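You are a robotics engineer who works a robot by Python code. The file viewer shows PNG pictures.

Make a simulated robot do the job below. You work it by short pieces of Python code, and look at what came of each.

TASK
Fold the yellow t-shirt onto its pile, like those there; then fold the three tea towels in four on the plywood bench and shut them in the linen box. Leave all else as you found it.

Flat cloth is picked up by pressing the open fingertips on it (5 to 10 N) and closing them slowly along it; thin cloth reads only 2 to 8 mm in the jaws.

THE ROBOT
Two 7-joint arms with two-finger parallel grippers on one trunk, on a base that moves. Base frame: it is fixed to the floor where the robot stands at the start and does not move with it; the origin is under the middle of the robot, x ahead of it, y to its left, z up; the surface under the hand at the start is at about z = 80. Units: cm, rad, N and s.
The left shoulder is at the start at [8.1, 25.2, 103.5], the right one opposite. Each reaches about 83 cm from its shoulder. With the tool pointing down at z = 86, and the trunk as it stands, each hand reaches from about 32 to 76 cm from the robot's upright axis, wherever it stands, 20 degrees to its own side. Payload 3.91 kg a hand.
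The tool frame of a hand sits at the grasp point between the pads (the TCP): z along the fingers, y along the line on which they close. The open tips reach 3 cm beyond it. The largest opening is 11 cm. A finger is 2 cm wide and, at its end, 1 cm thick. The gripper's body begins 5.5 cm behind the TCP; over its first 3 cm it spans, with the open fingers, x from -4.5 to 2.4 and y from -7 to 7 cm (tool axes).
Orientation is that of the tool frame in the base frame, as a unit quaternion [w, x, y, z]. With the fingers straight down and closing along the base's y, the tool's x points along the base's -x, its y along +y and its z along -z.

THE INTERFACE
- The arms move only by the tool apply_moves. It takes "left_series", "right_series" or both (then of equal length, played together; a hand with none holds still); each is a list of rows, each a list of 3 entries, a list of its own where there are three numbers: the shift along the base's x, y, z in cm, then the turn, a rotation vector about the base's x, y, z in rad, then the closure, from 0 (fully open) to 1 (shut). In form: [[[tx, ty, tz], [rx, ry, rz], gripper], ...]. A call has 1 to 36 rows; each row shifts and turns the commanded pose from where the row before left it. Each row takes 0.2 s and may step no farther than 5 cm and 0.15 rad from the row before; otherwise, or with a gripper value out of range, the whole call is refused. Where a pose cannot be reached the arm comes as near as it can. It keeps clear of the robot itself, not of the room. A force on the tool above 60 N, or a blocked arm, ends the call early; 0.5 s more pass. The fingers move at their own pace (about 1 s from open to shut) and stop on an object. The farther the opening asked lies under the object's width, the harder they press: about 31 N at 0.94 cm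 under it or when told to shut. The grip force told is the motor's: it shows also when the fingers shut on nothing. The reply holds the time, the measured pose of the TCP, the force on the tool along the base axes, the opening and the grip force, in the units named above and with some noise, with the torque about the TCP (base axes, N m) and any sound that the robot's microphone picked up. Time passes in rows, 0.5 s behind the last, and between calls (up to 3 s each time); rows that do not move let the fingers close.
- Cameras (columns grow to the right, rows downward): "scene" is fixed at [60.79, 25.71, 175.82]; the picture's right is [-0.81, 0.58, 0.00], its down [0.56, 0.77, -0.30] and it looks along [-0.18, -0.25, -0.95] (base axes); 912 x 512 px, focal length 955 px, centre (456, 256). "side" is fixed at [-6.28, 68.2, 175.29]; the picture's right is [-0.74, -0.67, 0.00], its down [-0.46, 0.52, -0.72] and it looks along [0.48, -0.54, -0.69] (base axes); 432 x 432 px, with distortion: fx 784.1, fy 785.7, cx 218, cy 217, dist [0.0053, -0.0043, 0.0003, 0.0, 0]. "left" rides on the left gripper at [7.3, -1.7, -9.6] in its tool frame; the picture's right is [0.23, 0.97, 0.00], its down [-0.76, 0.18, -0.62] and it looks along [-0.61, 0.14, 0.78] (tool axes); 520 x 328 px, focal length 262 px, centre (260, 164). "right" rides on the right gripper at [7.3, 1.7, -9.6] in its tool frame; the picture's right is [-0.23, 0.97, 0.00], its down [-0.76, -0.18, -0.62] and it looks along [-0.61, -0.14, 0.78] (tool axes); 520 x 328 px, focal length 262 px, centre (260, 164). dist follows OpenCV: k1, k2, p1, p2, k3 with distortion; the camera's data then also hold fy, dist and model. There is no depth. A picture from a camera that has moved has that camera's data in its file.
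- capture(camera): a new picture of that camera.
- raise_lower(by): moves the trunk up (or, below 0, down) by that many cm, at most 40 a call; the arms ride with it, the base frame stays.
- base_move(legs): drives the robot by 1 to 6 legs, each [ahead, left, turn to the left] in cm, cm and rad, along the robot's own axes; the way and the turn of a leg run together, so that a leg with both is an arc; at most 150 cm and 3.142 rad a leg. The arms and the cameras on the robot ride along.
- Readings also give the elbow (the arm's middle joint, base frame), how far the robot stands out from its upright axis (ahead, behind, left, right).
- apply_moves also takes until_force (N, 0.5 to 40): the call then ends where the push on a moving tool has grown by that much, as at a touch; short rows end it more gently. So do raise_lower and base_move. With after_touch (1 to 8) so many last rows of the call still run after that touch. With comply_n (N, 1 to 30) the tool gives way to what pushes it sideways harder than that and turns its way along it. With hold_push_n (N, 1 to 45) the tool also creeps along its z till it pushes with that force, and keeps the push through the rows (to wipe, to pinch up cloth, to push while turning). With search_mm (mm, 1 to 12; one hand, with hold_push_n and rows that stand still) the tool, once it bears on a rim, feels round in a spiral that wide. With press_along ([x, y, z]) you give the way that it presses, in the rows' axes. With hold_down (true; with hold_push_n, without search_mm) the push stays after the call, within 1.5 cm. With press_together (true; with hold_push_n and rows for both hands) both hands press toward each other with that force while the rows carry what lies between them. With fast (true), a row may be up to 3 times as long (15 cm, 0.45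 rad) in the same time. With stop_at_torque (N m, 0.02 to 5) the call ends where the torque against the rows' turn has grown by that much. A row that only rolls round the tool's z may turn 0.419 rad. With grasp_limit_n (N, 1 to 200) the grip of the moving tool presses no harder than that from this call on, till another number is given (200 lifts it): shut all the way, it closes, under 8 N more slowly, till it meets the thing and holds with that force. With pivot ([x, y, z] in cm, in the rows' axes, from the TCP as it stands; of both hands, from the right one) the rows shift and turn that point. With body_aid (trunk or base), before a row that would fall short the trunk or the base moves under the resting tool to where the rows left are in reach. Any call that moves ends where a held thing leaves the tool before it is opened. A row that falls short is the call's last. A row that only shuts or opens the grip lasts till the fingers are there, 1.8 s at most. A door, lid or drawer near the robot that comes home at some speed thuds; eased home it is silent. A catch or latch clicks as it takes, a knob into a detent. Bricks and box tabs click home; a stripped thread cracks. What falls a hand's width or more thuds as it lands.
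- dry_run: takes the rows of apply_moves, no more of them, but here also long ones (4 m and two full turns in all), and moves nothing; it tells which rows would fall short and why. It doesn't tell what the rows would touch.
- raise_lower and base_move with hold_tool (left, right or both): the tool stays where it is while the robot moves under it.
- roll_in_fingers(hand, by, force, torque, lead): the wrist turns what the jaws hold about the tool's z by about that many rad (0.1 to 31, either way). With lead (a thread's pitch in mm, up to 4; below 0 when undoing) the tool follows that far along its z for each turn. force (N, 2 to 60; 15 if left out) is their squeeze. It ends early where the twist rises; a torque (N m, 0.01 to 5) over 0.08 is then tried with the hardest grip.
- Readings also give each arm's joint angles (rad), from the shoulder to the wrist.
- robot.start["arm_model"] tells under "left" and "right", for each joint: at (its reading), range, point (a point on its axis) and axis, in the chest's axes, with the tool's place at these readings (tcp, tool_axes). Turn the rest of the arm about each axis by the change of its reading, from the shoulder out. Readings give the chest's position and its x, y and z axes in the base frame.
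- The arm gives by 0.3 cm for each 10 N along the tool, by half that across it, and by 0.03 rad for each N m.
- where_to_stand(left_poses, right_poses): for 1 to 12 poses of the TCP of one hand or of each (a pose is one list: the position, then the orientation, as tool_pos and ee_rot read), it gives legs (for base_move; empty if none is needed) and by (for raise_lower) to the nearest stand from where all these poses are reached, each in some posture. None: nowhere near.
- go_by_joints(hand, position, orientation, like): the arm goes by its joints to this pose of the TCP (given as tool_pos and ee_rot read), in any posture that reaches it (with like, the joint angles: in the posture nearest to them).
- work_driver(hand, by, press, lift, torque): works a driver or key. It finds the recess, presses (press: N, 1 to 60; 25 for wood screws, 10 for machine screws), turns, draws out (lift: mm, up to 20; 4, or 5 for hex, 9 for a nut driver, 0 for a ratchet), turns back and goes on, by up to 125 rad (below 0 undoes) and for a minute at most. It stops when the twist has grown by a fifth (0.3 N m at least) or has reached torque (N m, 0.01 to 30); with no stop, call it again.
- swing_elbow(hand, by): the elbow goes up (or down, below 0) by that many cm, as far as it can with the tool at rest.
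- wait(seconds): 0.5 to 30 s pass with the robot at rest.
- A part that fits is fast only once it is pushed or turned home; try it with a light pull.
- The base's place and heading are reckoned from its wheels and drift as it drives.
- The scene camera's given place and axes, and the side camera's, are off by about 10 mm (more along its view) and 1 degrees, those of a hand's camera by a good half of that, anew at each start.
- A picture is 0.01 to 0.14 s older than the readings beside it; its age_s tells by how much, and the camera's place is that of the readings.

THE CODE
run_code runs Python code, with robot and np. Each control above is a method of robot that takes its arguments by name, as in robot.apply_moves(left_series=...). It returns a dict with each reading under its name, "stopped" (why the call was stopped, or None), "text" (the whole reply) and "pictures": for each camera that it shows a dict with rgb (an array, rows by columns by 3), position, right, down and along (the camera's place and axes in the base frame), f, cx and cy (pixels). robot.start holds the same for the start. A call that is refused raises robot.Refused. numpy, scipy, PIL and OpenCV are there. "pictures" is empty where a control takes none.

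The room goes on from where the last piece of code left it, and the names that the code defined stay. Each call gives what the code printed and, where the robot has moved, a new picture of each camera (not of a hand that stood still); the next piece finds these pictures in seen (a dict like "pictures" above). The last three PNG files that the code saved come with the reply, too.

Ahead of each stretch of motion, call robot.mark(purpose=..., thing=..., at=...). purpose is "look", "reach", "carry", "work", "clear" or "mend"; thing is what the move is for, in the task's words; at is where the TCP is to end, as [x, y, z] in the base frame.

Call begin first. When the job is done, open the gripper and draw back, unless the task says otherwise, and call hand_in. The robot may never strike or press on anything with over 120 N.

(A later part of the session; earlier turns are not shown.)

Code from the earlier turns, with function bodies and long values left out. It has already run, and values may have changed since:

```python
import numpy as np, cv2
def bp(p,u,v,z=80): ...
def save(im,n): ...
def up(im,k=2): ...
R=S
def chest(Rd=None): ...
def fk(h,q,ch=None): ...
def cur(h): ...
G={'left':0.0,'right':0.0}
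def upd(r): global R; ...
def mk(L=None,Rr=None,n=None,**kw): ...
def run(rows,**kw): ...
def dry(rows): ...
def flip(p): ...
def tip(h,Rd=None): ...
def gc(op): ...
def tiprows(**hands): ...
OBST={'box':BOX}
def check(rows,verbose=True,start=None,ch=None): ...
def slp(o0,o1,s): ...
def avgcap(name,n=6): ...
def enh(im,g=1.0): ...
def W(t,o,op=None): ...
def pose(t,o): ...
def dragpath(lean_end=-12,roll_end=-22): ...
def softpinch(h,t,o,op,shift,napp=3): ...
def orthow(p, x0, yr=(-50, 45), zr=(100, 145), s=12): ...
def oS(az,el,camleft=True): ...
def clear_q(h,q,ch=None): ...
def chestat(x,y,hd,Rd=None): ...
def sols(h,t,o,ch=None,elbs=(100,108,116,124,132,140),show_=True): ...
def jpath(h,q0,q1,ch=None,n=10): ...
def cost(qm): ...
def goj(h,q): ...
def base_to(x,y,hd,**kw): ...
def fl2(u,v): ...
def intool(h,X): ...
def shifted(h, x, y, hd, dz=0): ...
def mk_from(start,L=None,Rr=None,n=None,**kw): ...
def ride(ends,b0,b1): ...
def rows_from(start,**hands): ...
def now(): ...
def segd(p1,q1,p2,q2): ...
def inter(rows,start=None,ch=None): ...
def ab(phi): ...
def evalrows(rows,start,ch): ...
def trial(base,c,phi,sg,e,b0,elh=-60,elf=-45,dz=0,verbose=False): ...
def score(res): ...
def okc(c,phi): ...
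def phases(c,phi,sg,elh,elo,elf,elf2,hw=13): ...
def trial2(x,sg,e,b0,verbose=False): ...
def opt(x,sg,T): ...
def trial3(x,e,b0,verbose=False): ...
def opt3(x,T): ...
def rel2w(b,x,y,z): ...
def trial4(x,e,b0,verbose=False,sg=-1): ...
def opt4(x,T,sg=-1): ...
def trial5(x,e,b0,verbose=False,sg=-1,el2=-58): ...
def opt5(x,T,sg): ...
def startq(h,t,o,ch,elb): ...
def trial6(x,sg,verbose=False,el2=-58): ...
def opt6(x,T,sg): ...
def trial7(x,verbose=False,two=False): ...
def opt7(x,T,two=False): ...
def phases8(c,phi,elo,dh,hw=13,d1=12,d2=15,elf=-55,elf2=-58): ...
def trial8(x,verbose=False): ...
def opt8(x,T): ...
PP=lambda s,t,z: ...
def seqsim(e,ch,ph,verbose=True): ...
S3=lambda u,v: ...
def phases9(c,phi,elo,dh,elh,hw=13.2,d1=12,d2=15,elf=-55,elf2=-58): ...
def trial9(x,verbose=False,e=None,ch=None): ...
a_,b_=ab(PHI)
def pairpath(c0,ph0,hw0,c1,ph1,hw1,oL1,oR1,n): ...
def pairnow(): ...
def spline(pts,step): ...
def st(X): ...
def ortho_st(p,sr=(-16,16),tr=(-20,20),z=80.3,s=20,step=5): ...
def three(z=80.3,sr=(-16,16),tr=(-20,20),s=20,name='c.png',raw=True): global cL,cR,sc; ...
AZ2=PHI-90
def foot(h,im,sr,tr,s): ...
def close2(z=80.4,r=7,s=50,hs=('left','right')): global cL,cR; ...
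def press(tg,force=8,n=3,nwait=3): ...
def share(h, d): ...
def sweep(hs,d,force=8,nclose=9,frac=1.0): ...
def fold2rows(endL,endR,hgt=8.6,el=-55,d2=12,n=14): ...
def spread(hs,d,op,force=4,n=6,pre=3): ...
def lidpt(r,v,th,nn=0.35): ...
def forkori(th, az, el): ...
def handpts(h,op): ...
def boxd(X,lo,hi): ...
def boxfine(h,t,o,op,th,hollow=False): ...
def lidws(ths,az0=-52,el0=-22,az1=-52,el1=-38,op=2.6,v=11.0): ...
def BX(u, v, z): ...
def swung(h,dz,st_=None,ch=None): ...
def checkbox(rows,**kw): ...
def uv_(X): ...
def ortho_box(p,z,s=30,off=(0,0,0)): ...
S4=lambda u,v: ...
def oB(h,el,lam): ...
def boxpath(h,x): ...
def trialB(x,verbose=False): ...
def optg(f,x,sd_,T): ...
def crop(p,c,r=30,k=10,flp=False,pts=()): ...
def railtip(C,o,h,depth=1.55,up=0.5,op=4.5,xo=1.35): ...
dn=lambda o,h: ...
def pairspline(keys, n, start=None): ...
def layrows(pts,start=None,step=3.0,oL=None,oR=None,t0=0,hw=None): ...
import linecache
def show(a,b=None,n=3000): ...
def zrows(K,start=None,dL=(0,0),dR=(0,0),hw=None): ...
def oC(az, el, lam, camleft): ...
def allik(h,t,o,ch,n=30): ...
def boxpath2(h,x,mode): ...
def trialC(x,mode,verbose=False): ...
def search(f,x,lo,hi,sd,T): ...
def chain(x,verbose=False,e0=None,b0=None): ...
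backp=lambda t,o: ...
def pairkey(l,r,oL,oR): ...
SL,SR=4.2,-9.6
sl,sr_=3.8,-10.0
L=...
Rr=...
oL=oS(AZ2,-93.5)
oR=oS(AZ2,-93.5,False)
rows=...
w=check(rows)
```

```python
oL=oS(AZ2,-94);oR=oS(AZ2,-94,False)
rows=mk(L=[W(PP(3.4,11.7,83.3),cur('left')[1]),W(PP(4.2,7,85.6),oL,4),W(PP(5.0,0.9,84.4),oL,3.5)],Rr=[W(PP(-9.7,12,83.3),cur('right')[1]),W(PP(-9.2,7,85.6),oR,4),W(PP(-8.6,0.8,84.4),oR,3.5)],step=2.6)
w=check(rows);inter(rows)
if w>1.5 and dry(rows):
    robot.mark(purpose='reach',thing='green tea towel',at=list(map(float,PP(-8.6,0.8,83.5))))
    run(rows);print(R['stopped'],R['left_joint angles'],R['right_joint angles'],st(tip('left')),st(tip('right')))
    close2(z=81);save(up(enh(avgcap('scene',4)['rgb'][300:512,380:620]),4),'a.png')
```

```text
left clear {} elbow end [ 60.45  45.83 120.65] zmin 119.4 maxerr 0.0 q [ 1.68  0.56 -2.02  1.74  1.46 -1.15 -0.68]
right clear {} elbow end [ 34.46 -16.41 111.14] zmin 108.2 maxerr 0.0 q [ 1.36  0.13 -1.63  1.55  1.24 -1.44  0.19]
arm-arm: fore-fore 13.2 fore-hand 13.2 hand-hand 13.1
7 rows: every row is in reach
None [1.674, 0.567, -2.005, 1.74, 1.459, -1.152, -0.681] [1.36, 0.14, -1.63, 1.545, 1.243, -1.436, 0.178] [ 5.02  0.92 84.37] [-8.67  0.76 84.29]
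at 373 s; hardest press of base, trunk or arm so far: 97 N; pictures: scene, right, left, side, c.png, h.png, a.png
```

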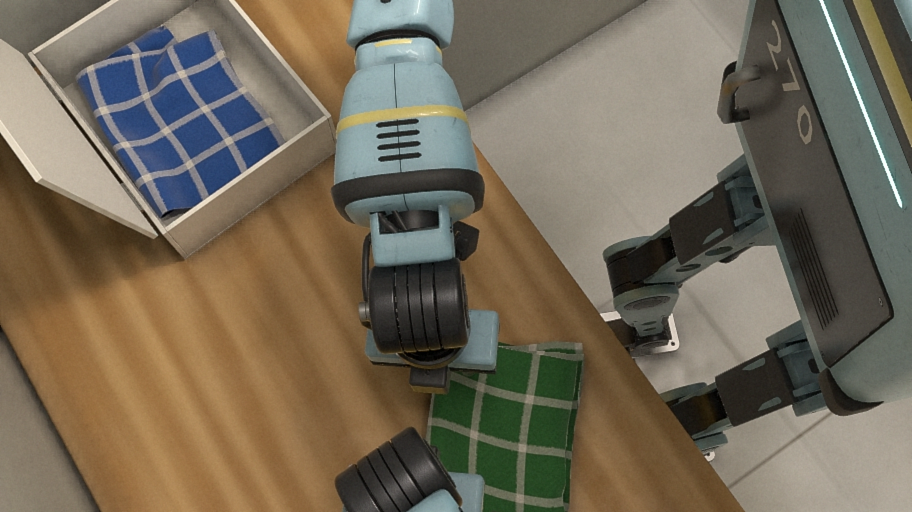

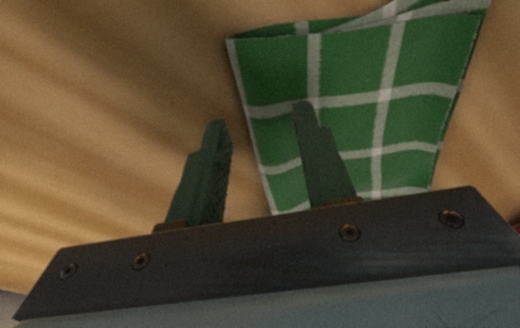

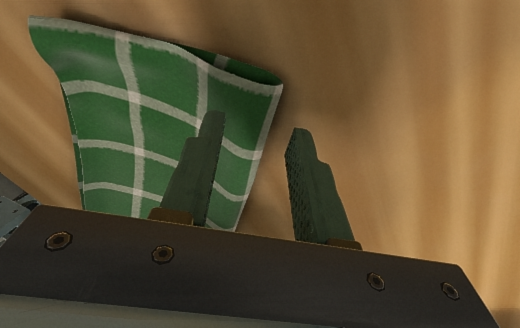

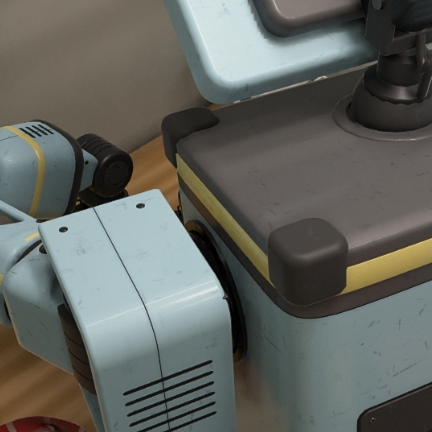

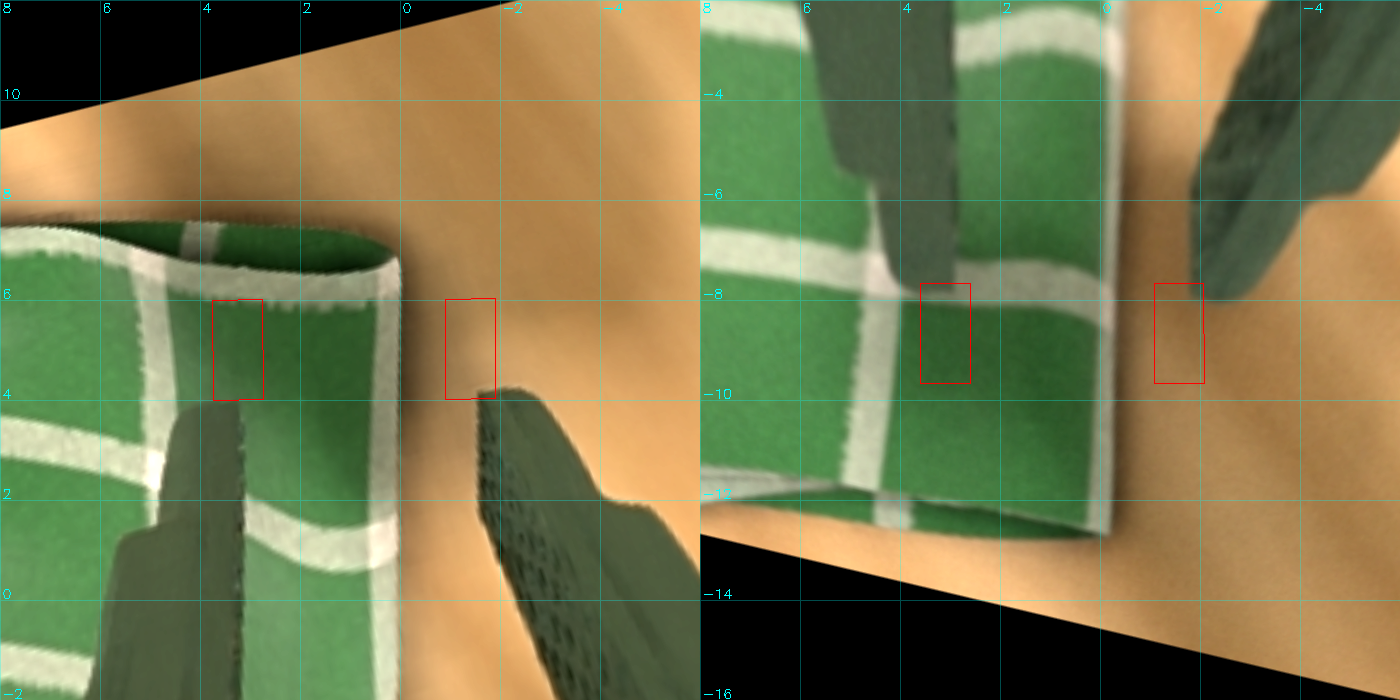

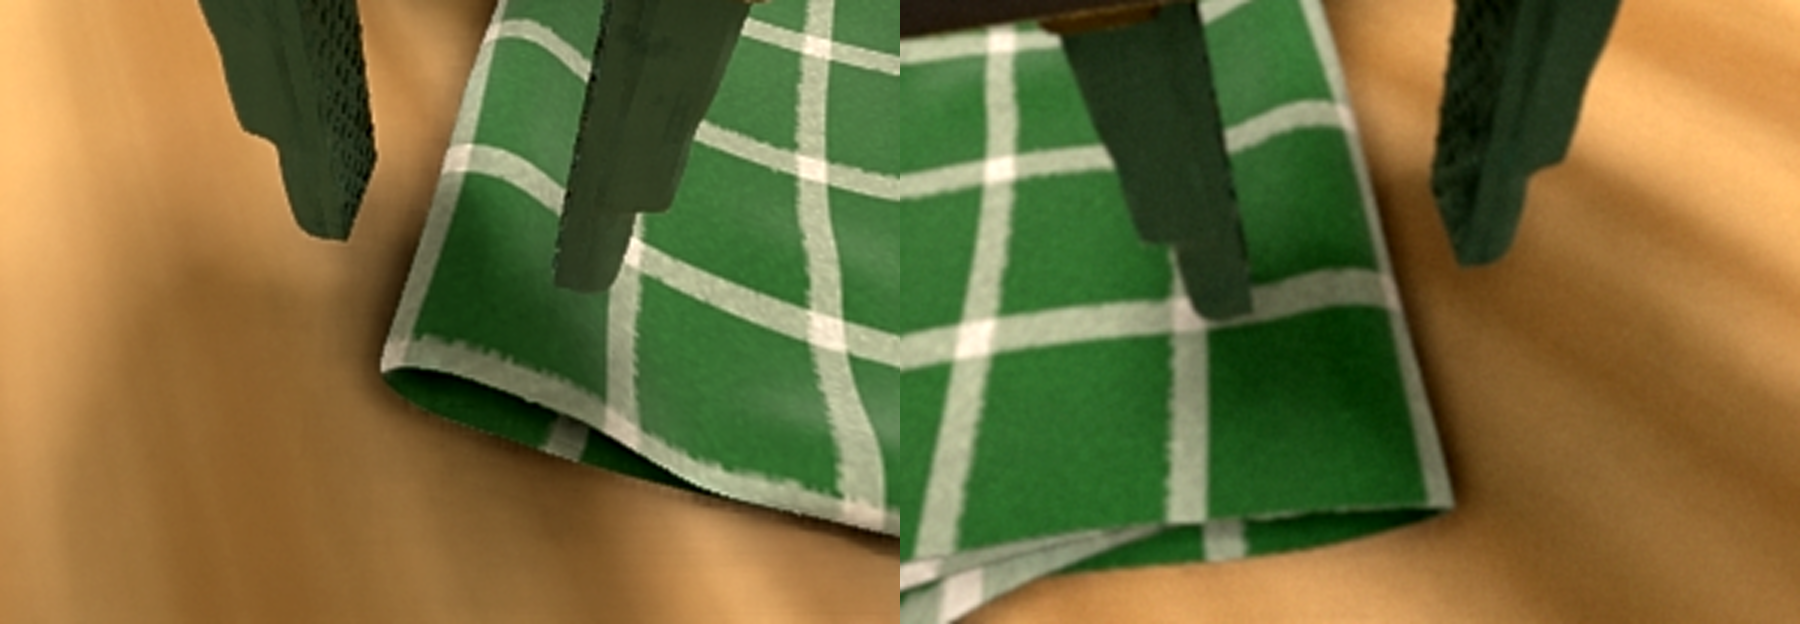

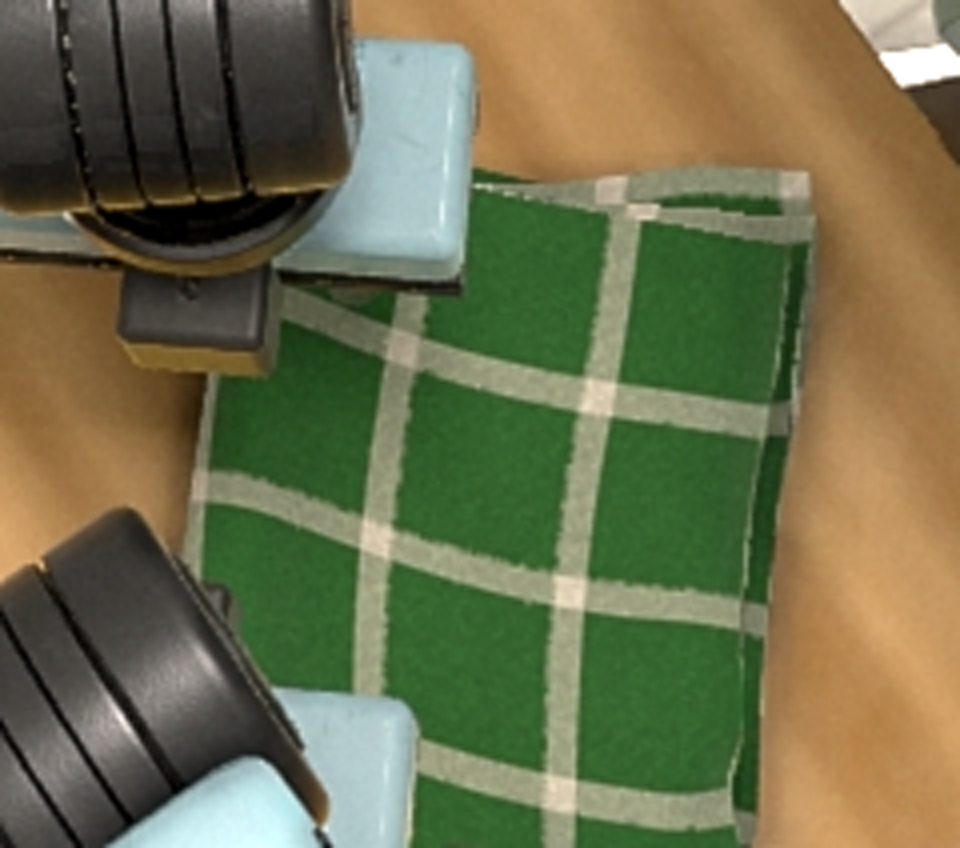

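```python
VL,VR=-8.8,4.8
eP=now();r=mk_from(eP,L=[W(PP(5.0,2.6,80.2),oL)],Rr=[W(PP(-8.6,2.5,80.6),oR)]);m,eP=evalrows(r,eP,chest());print(m)
def carry(x,verbose=False,mode='front',e0=None,ret=False):
    base=np.array(x[:3]);lamL,lamR,elo=x[3:6];mx,my,mph=x[6:9];b0=np.array(R['robot x, y, heading'])
    e=e0 or eP;res=[];a,b=ab(mph);c=np.array([mx,my,101.])
    tl=W(c+b*6.8,oC(mph,-85,lamL*.4,True));tr_=W(c-b*6.8,oC(mph,-85,lamR*.4,False))
    mid=lambda h,t:((e[h][0]*.8+t[0]*.2)*[1,1,0]+[0,0,95]+b_*2.5,slp(e[h][1],t[1],.25))
    r=mk_from(e,L=[mid('left',tl),tl],Rr=[mid('right',tr_),tr_],step=6,rstep=.25);m,e=evalrows(r,e,chest());res.append(m)
    if verbose: print('lift',m,[np.round(v[2],2) for v in e.values()],[np.round(fk(h,v[2])[2][3]) for h,v in e.items()])
    e=ride(e,b0,base);ch=chestat(*base)
    if verbose: print('rode',[np.round(v[0],1) for v in e.values()],[np.round(fk(h,v[2],ch)[2][3]) for h,v in e.items()])
    sw=[d if abs(d)>2 else 0 for d in x[9:11]]
    e={h:swung(h,d,e[h],ch) if d else e[h] for h,d in zip(('left','right'),sw)}
    q4=9;Lb=boxpath2('left',(elo,lamL,lamR),mode);Rb=boxpath2('right',(elo,lamL,lamR),mode)
    for nm,L,Rr in (('over',Lb[1:2],Rb[1:2]),('down',Lb[2:3],Rb[2:3]),('box',Lb[3:],Rb[3:])):
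        if mode=='back' and nm=='over': L,Rr=Lb[:1],Rb[:1]
        r=mk_from(e,L=L,Rr=Rr,step=6,rstep=.3)
        OB=OBST.pop('box');OL=OBST.pop('lid')
        try: m,e=evalrows(r,e,ch)
        finally: OBST['box']=OB;OBST['lid']=OL
        res.append(m);q4=min(q4,*[v[2][3] for v in e.values()])
        if verbose: print(nm,m,[np.round(v[2],2) for v in e.values()],[np.round(fk(h,v[2],ch)[2][3]) for h,v in e.items()])
    return sum(min(0,m['clr'][0]-2)*0.8+min(0,m['ff']-13.3)*0.7+min(0,m['lim']-0.12)*8-m['err'] for m in res)+4*min(0,q4-0.7)-0.15*sum(d!=0 for d in sw)
lo_=[12,8,-.9,0,0,-76,46,-14,-42,-14,-14];hi_=[17.5,24,-.3,13,13,-60,60,12,10,14,14];sd_=[1,1.2,.04,2,2,3,2,3,6,3,3]
xk=search(carry,[17,17.5,-.63,12,11,-68,55,-2,-10,0,0],lo_,hi_,sd_,110);carry(xk,True)
```

```text
{'err': np.float64(0.0), 'clr': (11.5, 'lcam/bench'), 'ff': np.float64(13.6), 'lim': 0.51}
search 9 0.0 [ 17.    17.5   -0.63  13.    13.   -68.    55.37  -2.   -10.     0.     0.  ]
lift {'err': np.float64(0.0), 'clr': (8.1, 'rbody/lid'), 'ff': np.float64(13.5), 'lim': 0.37} [array([ 1.9 ,  0.3 , -1.78,  1.74,  1.57, -1.3 ,  0.11]), array([ 1.69,  0.5 , -1.52,  1.74,  1.39, -1.62, -0.57])] [array([ 60.,  37., 128.]), array([ 30., -27., 122.])]
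rode [array([ 53.2,  -6.8, 104. ]), array([ 48. , -19.4, 104. ])] [array([ 64.,  24., 128.]), array([ 20., -32., 122.])]
over {'err': np.float64(0.0), 'clr': (2.8, 'rcam/Rwall'), 'ff': np.float64(13.3), 'lim': 0.34} [array([ 1.9 , -0.06, -1.85,  1.1 ,  1.37, -1.28,  0.39]), array([ 1.71,  0.36, -1.51,  1.09,  1.26, -1.21, -1.54])] [array([ 57.,  14., 128.]), array([ 24., -30., 123.])]
down {'err': np.float64(0.0), 'clr': (2.8, 'rcam/Rwall'), 'ff': np.float64(13.6), 'lim': 0.32} [array([ 1.8 , -0.08, -1.9 ,  1.06,  1.31, -1.2 ,  0.41]), array([ 1.62,  0.33, -1.53,  1.02,  1.22, -1.11, -1.54])] [array([ 57.,  13., 125.]), array([ 25., -29., 120.])]
box {'err': np.float64(0.0), 'clr': (2.1, 'rcam/Rwall'), 'ff': np.float64(13.6), 'lim': 0.15} [array([ 1.58, -0.25, -2.01,  1.03,  1.18, -1.11,  0.65]), array([ 1.43,  0.61, -1.64,  1.38,  1.03, -0.99, -1.34])] [array([ 52.,  10., 117.]), array([ 16., -33., 115.])]
at 373 s; hardest press of base, trunk or arm so far: 97 N; pictures: none, as the robot has not moved
```

```python
sc=avgcap('scene',4);save(up(enh(sc['rgb'][100:512,560:912]),3),'a.png')
b0=np.array(R['robot x, y, heading'])
def inrob(X): 
    d=X[:2]-b0[:2];c,s=np.cos(b0[2]),np.sin(b0[2]);return np.round([d[0]*c+d[1]*s,-d[0]*s+d[1]*c,X[2]],1)
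for z in(0,30,40,50,60,70,80,90,100):
    print(z,'kneeR',inrob(bp(sc,606,262,z)),'kneeL',inrob(bp(sc,662,402,z)),'chest corner',inrob(bp(sc,822,378,z)),inrob(bp(sc,738,125,z)))
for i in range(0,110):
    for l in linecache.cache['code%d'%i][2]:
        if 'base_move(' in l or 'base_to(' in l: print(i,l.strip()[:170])
for h in('left','right'):
    print(h,[boxfine(h,w[0]+3*w[1].as_matrix()[:,2],w[1],1.2,103,True) for w in boxpath2(h,(-68,13,13),'front')])
```

```text
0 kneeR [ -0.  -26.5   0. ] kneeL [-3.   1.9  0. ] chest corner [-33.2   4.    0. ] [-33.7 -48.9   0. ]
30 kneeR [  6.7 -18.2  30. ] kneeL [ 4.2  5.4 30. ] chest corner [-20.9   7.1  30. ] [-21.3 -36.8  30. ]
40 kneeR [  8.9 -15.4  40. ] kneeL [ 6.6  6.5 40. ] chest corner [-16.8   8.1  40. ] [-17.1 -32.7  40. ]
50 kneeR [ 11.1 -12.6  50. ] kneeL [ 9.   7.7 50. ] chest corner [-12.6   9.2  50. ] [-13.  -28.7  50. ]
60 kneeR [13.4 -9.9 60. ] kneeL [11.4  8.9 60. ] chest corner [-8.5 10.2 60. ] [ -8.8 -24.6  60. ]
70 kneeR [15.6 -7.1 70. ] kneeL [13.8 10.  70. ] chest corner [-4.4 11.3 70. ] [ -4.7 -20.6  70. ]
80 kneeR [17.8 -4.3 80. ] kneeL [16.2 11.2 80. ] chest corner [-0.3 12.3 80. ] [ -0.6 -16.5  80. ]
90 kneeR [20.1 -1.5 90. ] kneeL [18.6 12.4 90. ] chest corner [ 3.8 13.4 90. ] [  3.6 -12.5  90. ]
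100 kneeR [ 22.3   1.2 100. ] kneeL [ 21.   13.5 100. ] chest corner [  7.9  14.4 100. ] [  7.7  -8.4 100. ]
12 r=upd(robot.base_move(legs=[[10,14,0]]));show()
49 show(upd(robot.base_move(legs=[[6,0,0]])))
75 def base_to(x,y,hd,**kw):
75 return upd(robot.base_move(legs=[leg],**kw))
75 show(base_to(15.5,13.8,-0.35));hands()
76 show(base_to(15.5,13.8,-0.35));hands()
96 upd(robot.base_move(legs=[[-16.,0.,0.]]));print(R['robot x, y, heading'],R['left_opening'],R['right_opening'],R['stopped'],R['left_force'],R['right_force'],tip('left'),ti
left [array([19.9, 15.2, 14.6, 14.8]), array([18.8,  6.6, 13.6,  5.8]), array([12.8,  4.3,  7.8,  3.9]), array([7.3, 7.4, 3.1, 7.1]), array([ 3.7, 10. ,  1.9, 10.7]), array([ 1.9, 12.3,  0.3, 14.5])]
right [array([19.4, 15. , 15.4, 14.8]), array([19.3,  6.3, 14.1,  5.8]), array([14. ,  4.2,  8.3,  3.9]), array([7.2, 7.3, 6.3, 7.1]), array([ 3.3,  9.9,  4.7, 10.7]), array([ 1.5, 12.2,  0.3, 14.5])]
at 373 s; hardest press of base, trunk or arm so far: 97 N; pictures: a.png
```

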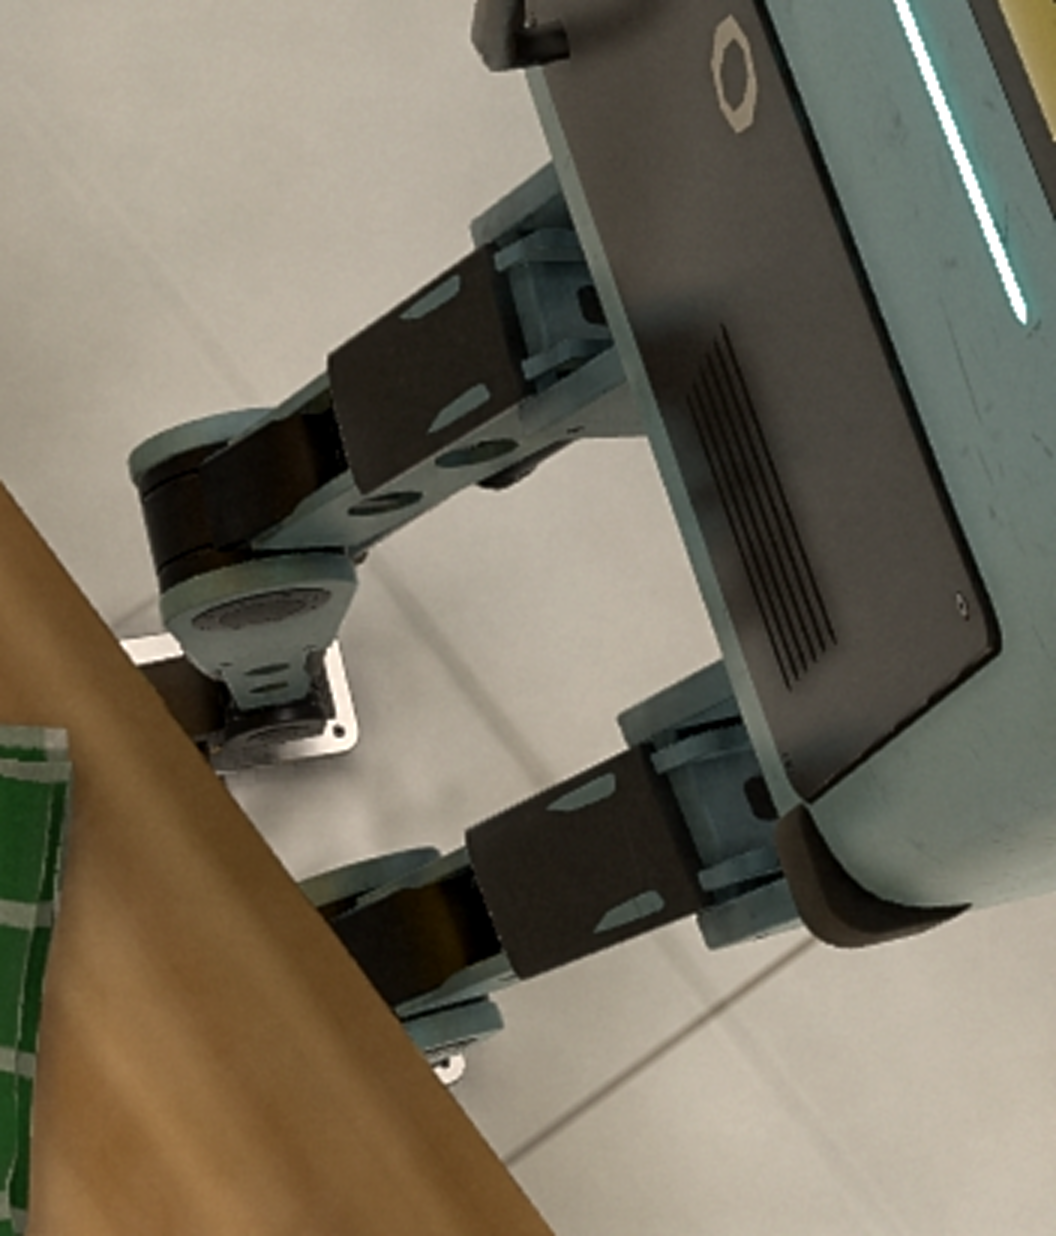

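```python
tq0={h:np.array(R[h+'_wrist_torque']) for h in('left','right')};f0={h:np.array(R[h+'_force']) for h in tq0}
press({'left':(PP(4.9,1.15,81.4),oS(AZ2,-94.5),3.65),'right':(PP(-8.7,1.05,81.7),oS(AZ2,-94.5,False),3.65)},n=3,nwait=5)
print(R['stopped'])
for h in tq0: print(h,st(tip(h)),share(h,b_))
close2(z=80.8)
```

```text
None
left [ 4.84  1.05 79.94] (-1.04, array([ 0.1,  2.2, 11.5]))
right [-8.65  1.01 80.42] (-0.05, array([ 0.1, -1.7,  8.6]))
at 375 s; hardest press of base, trunk or arm so far: 97 N; pictures: scene, right, left, side, c.png, h.png
```

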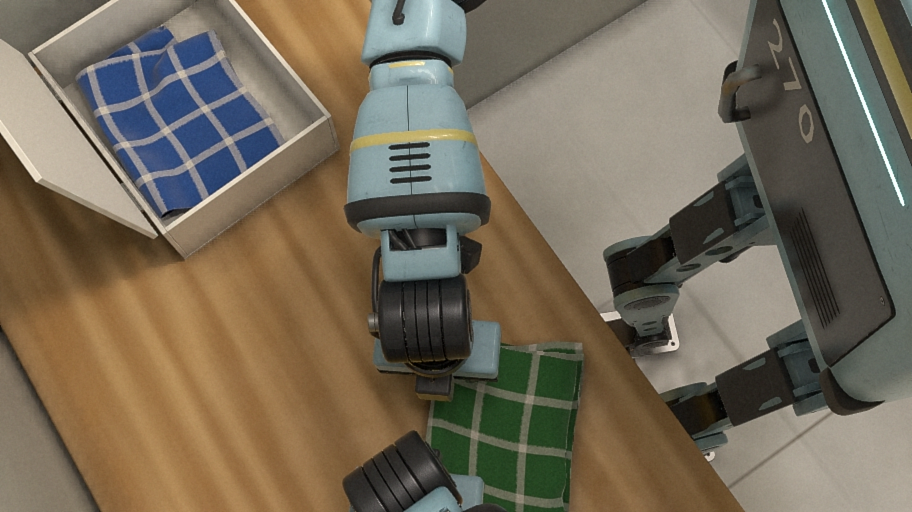

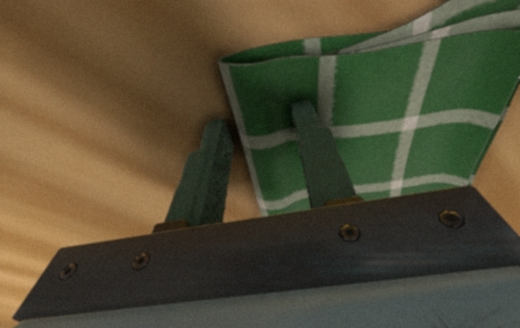

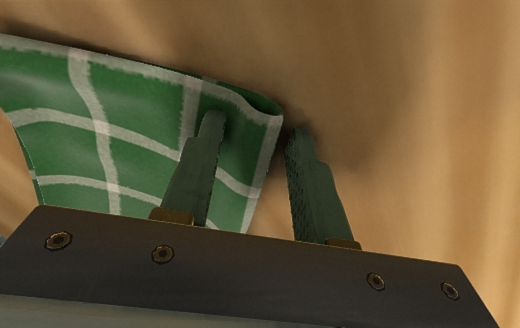

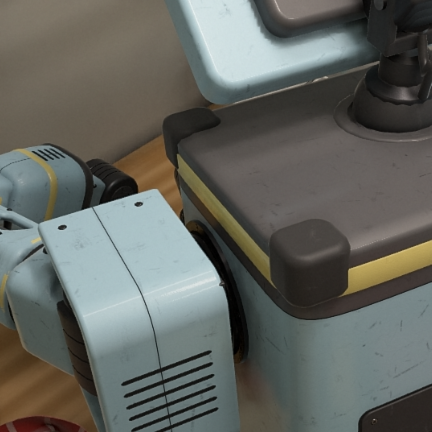

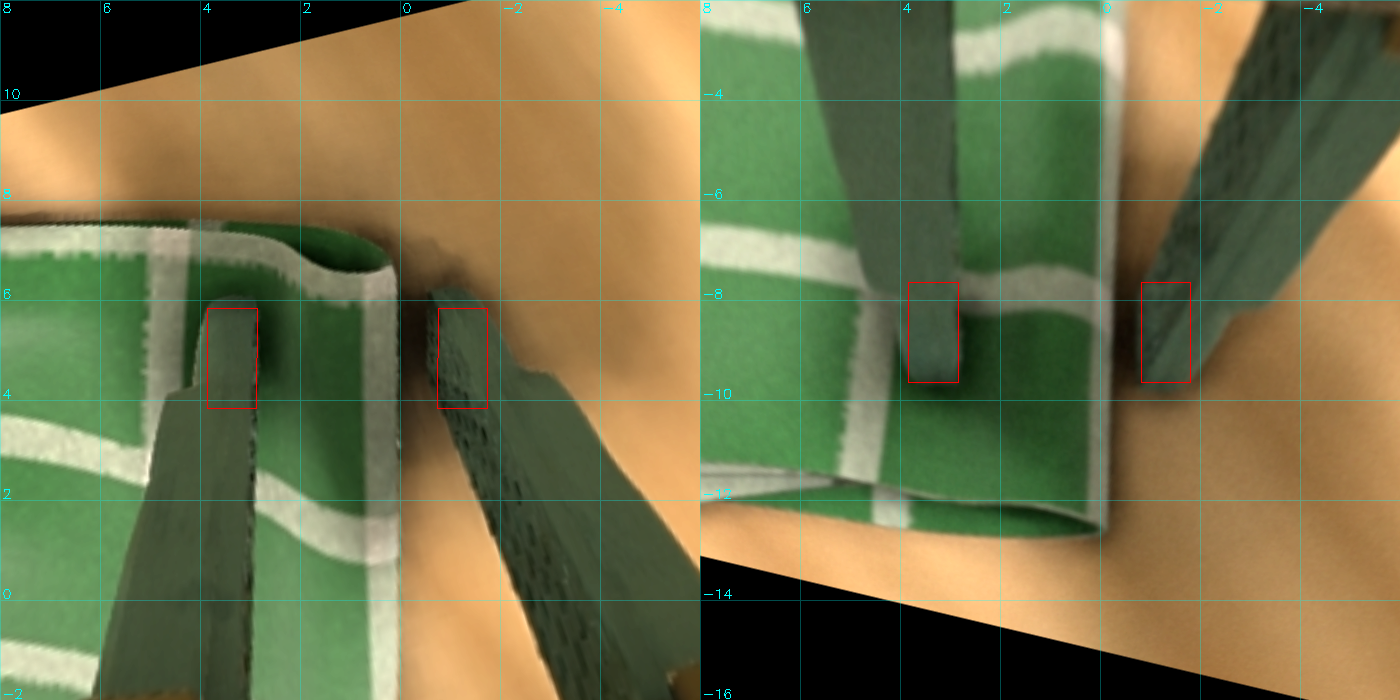

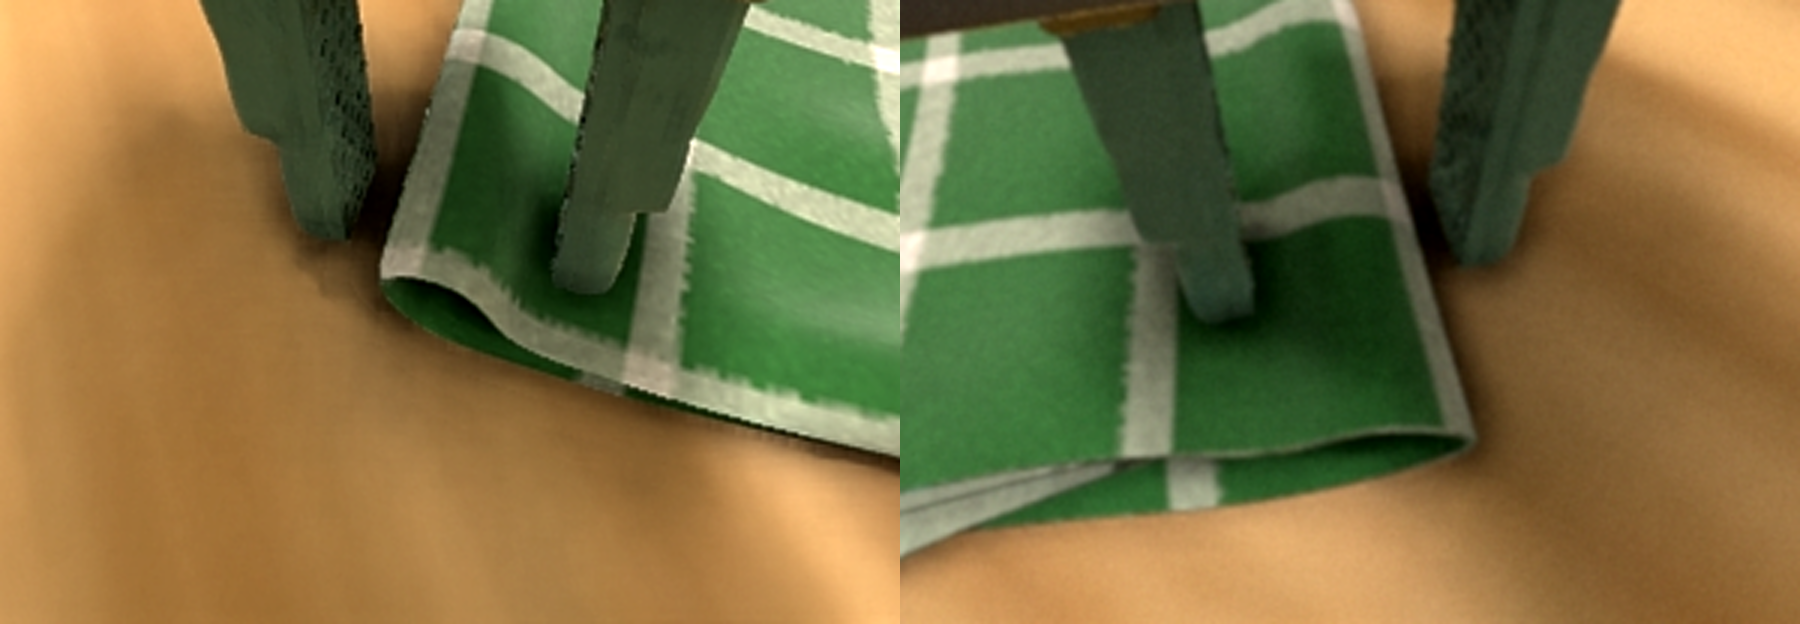

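```python
def sweep2(hs,d,force=8,nclose=8,endop=0.9,limit=14,frac=1.0):
    rows={}
    for h in hs:
        op=R[h+'_opening'];g0=G[h];s=np.array(d)*frac*(op-endop)/2/nclose;g1=gc(endop+0.4)
        rows[h+'_series']=[[list(map(float,s)),[0,0,0],float(g0+(g1-g0)*(i+1)/(nclose-1))] for i in range(nclose-1)]+[[list(map(float,s)),[0,0,0],1.0],[[0,0,0],[0,0,0],1.0]]
    return run(rows,hold_push_n=force,press_along=[0,0,-1],grasp_limit_n=limit)
sweep2(['left','right'],b_)
print(R['stopped'],R['left_opening'],R['right_opening'],R['left_grasp_force'],R['right_grasp_force'],st(tip('left')),st(tip('right')))
close2(z=80.8)
```

```text
None 1.3 0.43 13.7 19.0 [ 4.68  2.34 80.  ] [-8.62  2.48 80.52]
at 377 s; hardest press of base, trunk or arm so far: 97 N; pictures: scene, right, left, side, c.png, h.png
```

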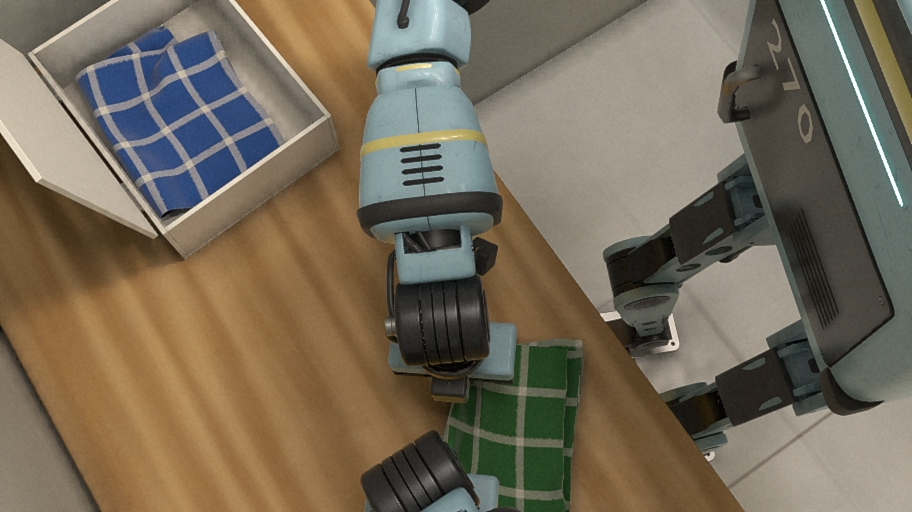

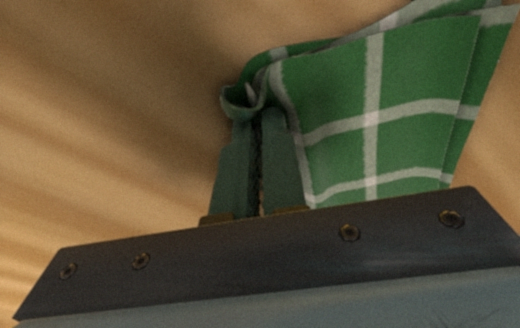

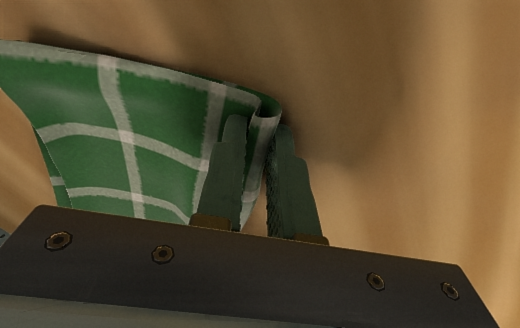

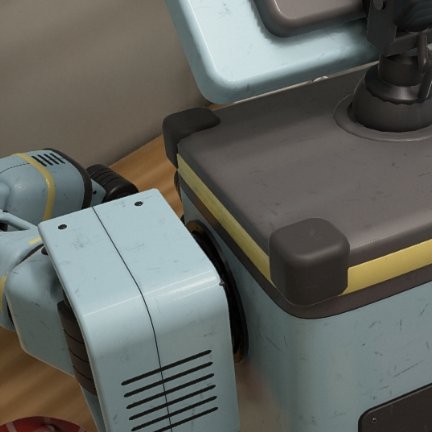

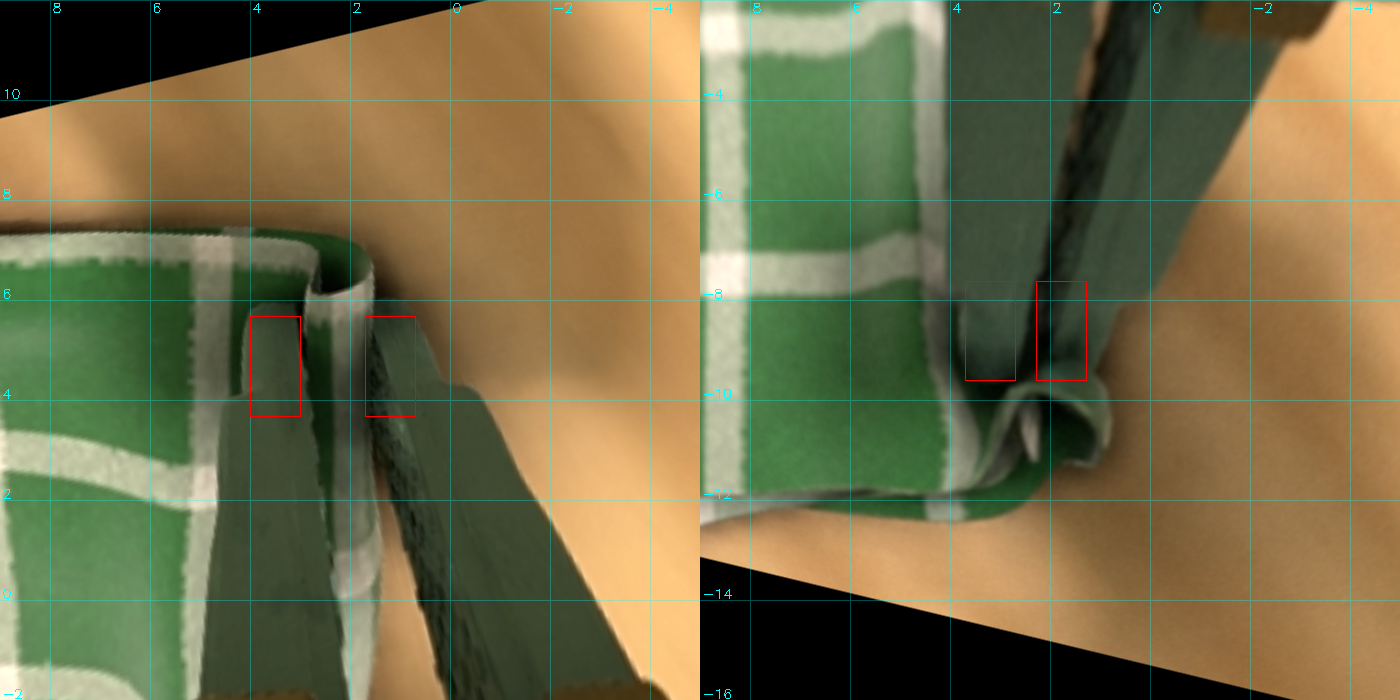

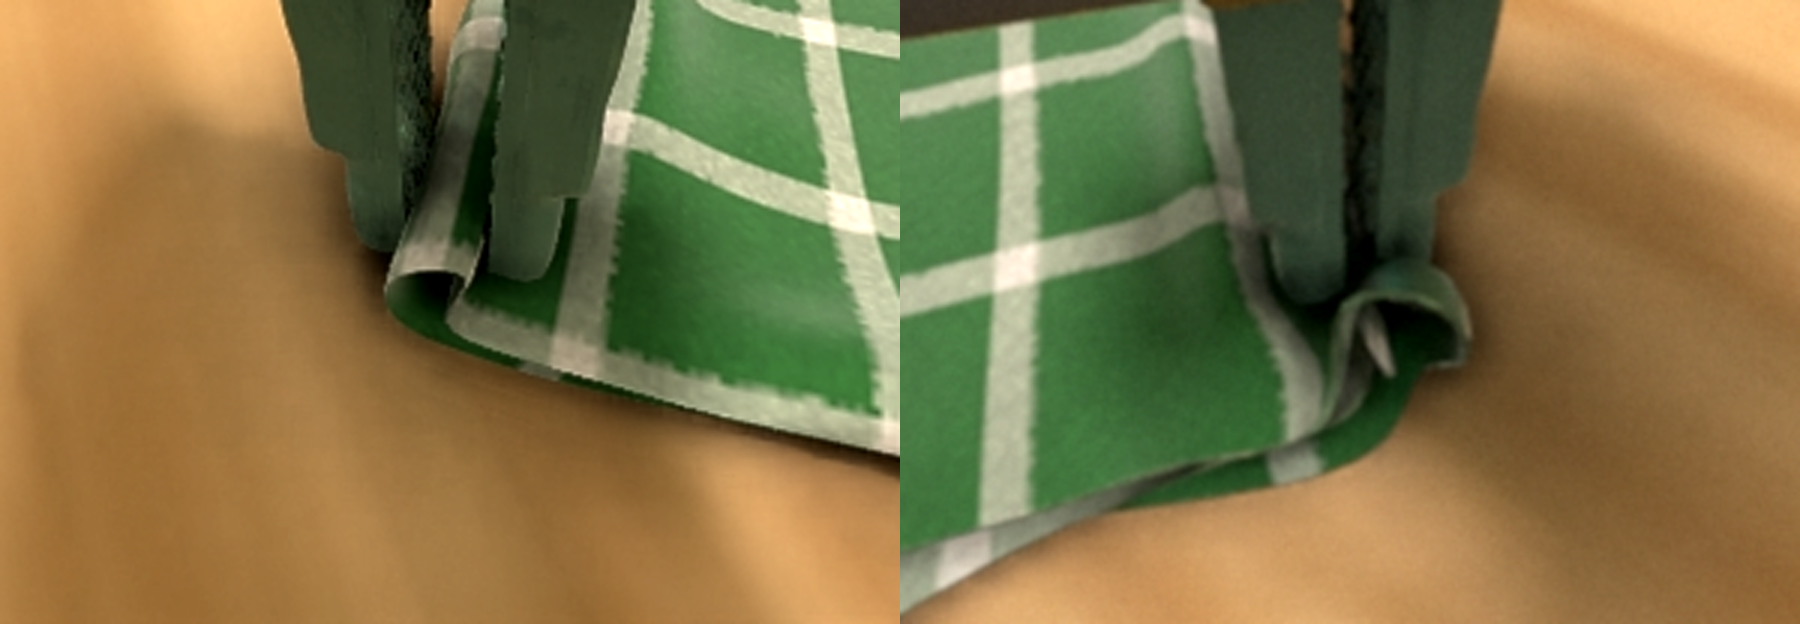

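```python
cR=avgcap('right',14);sc=avgcap('scene',8)
save(up(enh(flip(cR)[175:275,215:335]),11),'a.png');save(up(enh(sc['rgb'][320:512,410:600]),6),'b.png')
r=upd(robot.wait(seconds=0.5));print(R['left_opening'],R['right_opening'],R['left_grasp_force'],R['right_grasp_force'],R['right_force'],R['left_force'])
```

```text
1.3 0.43 13.4 16.1 [0.3, 0.4, 8.3] [0.8, -1.6, 9.1]
at 378 s; hardest press of base, trunk or arm so far: 97 N; pictures: scene, side, a.png, b.png
```

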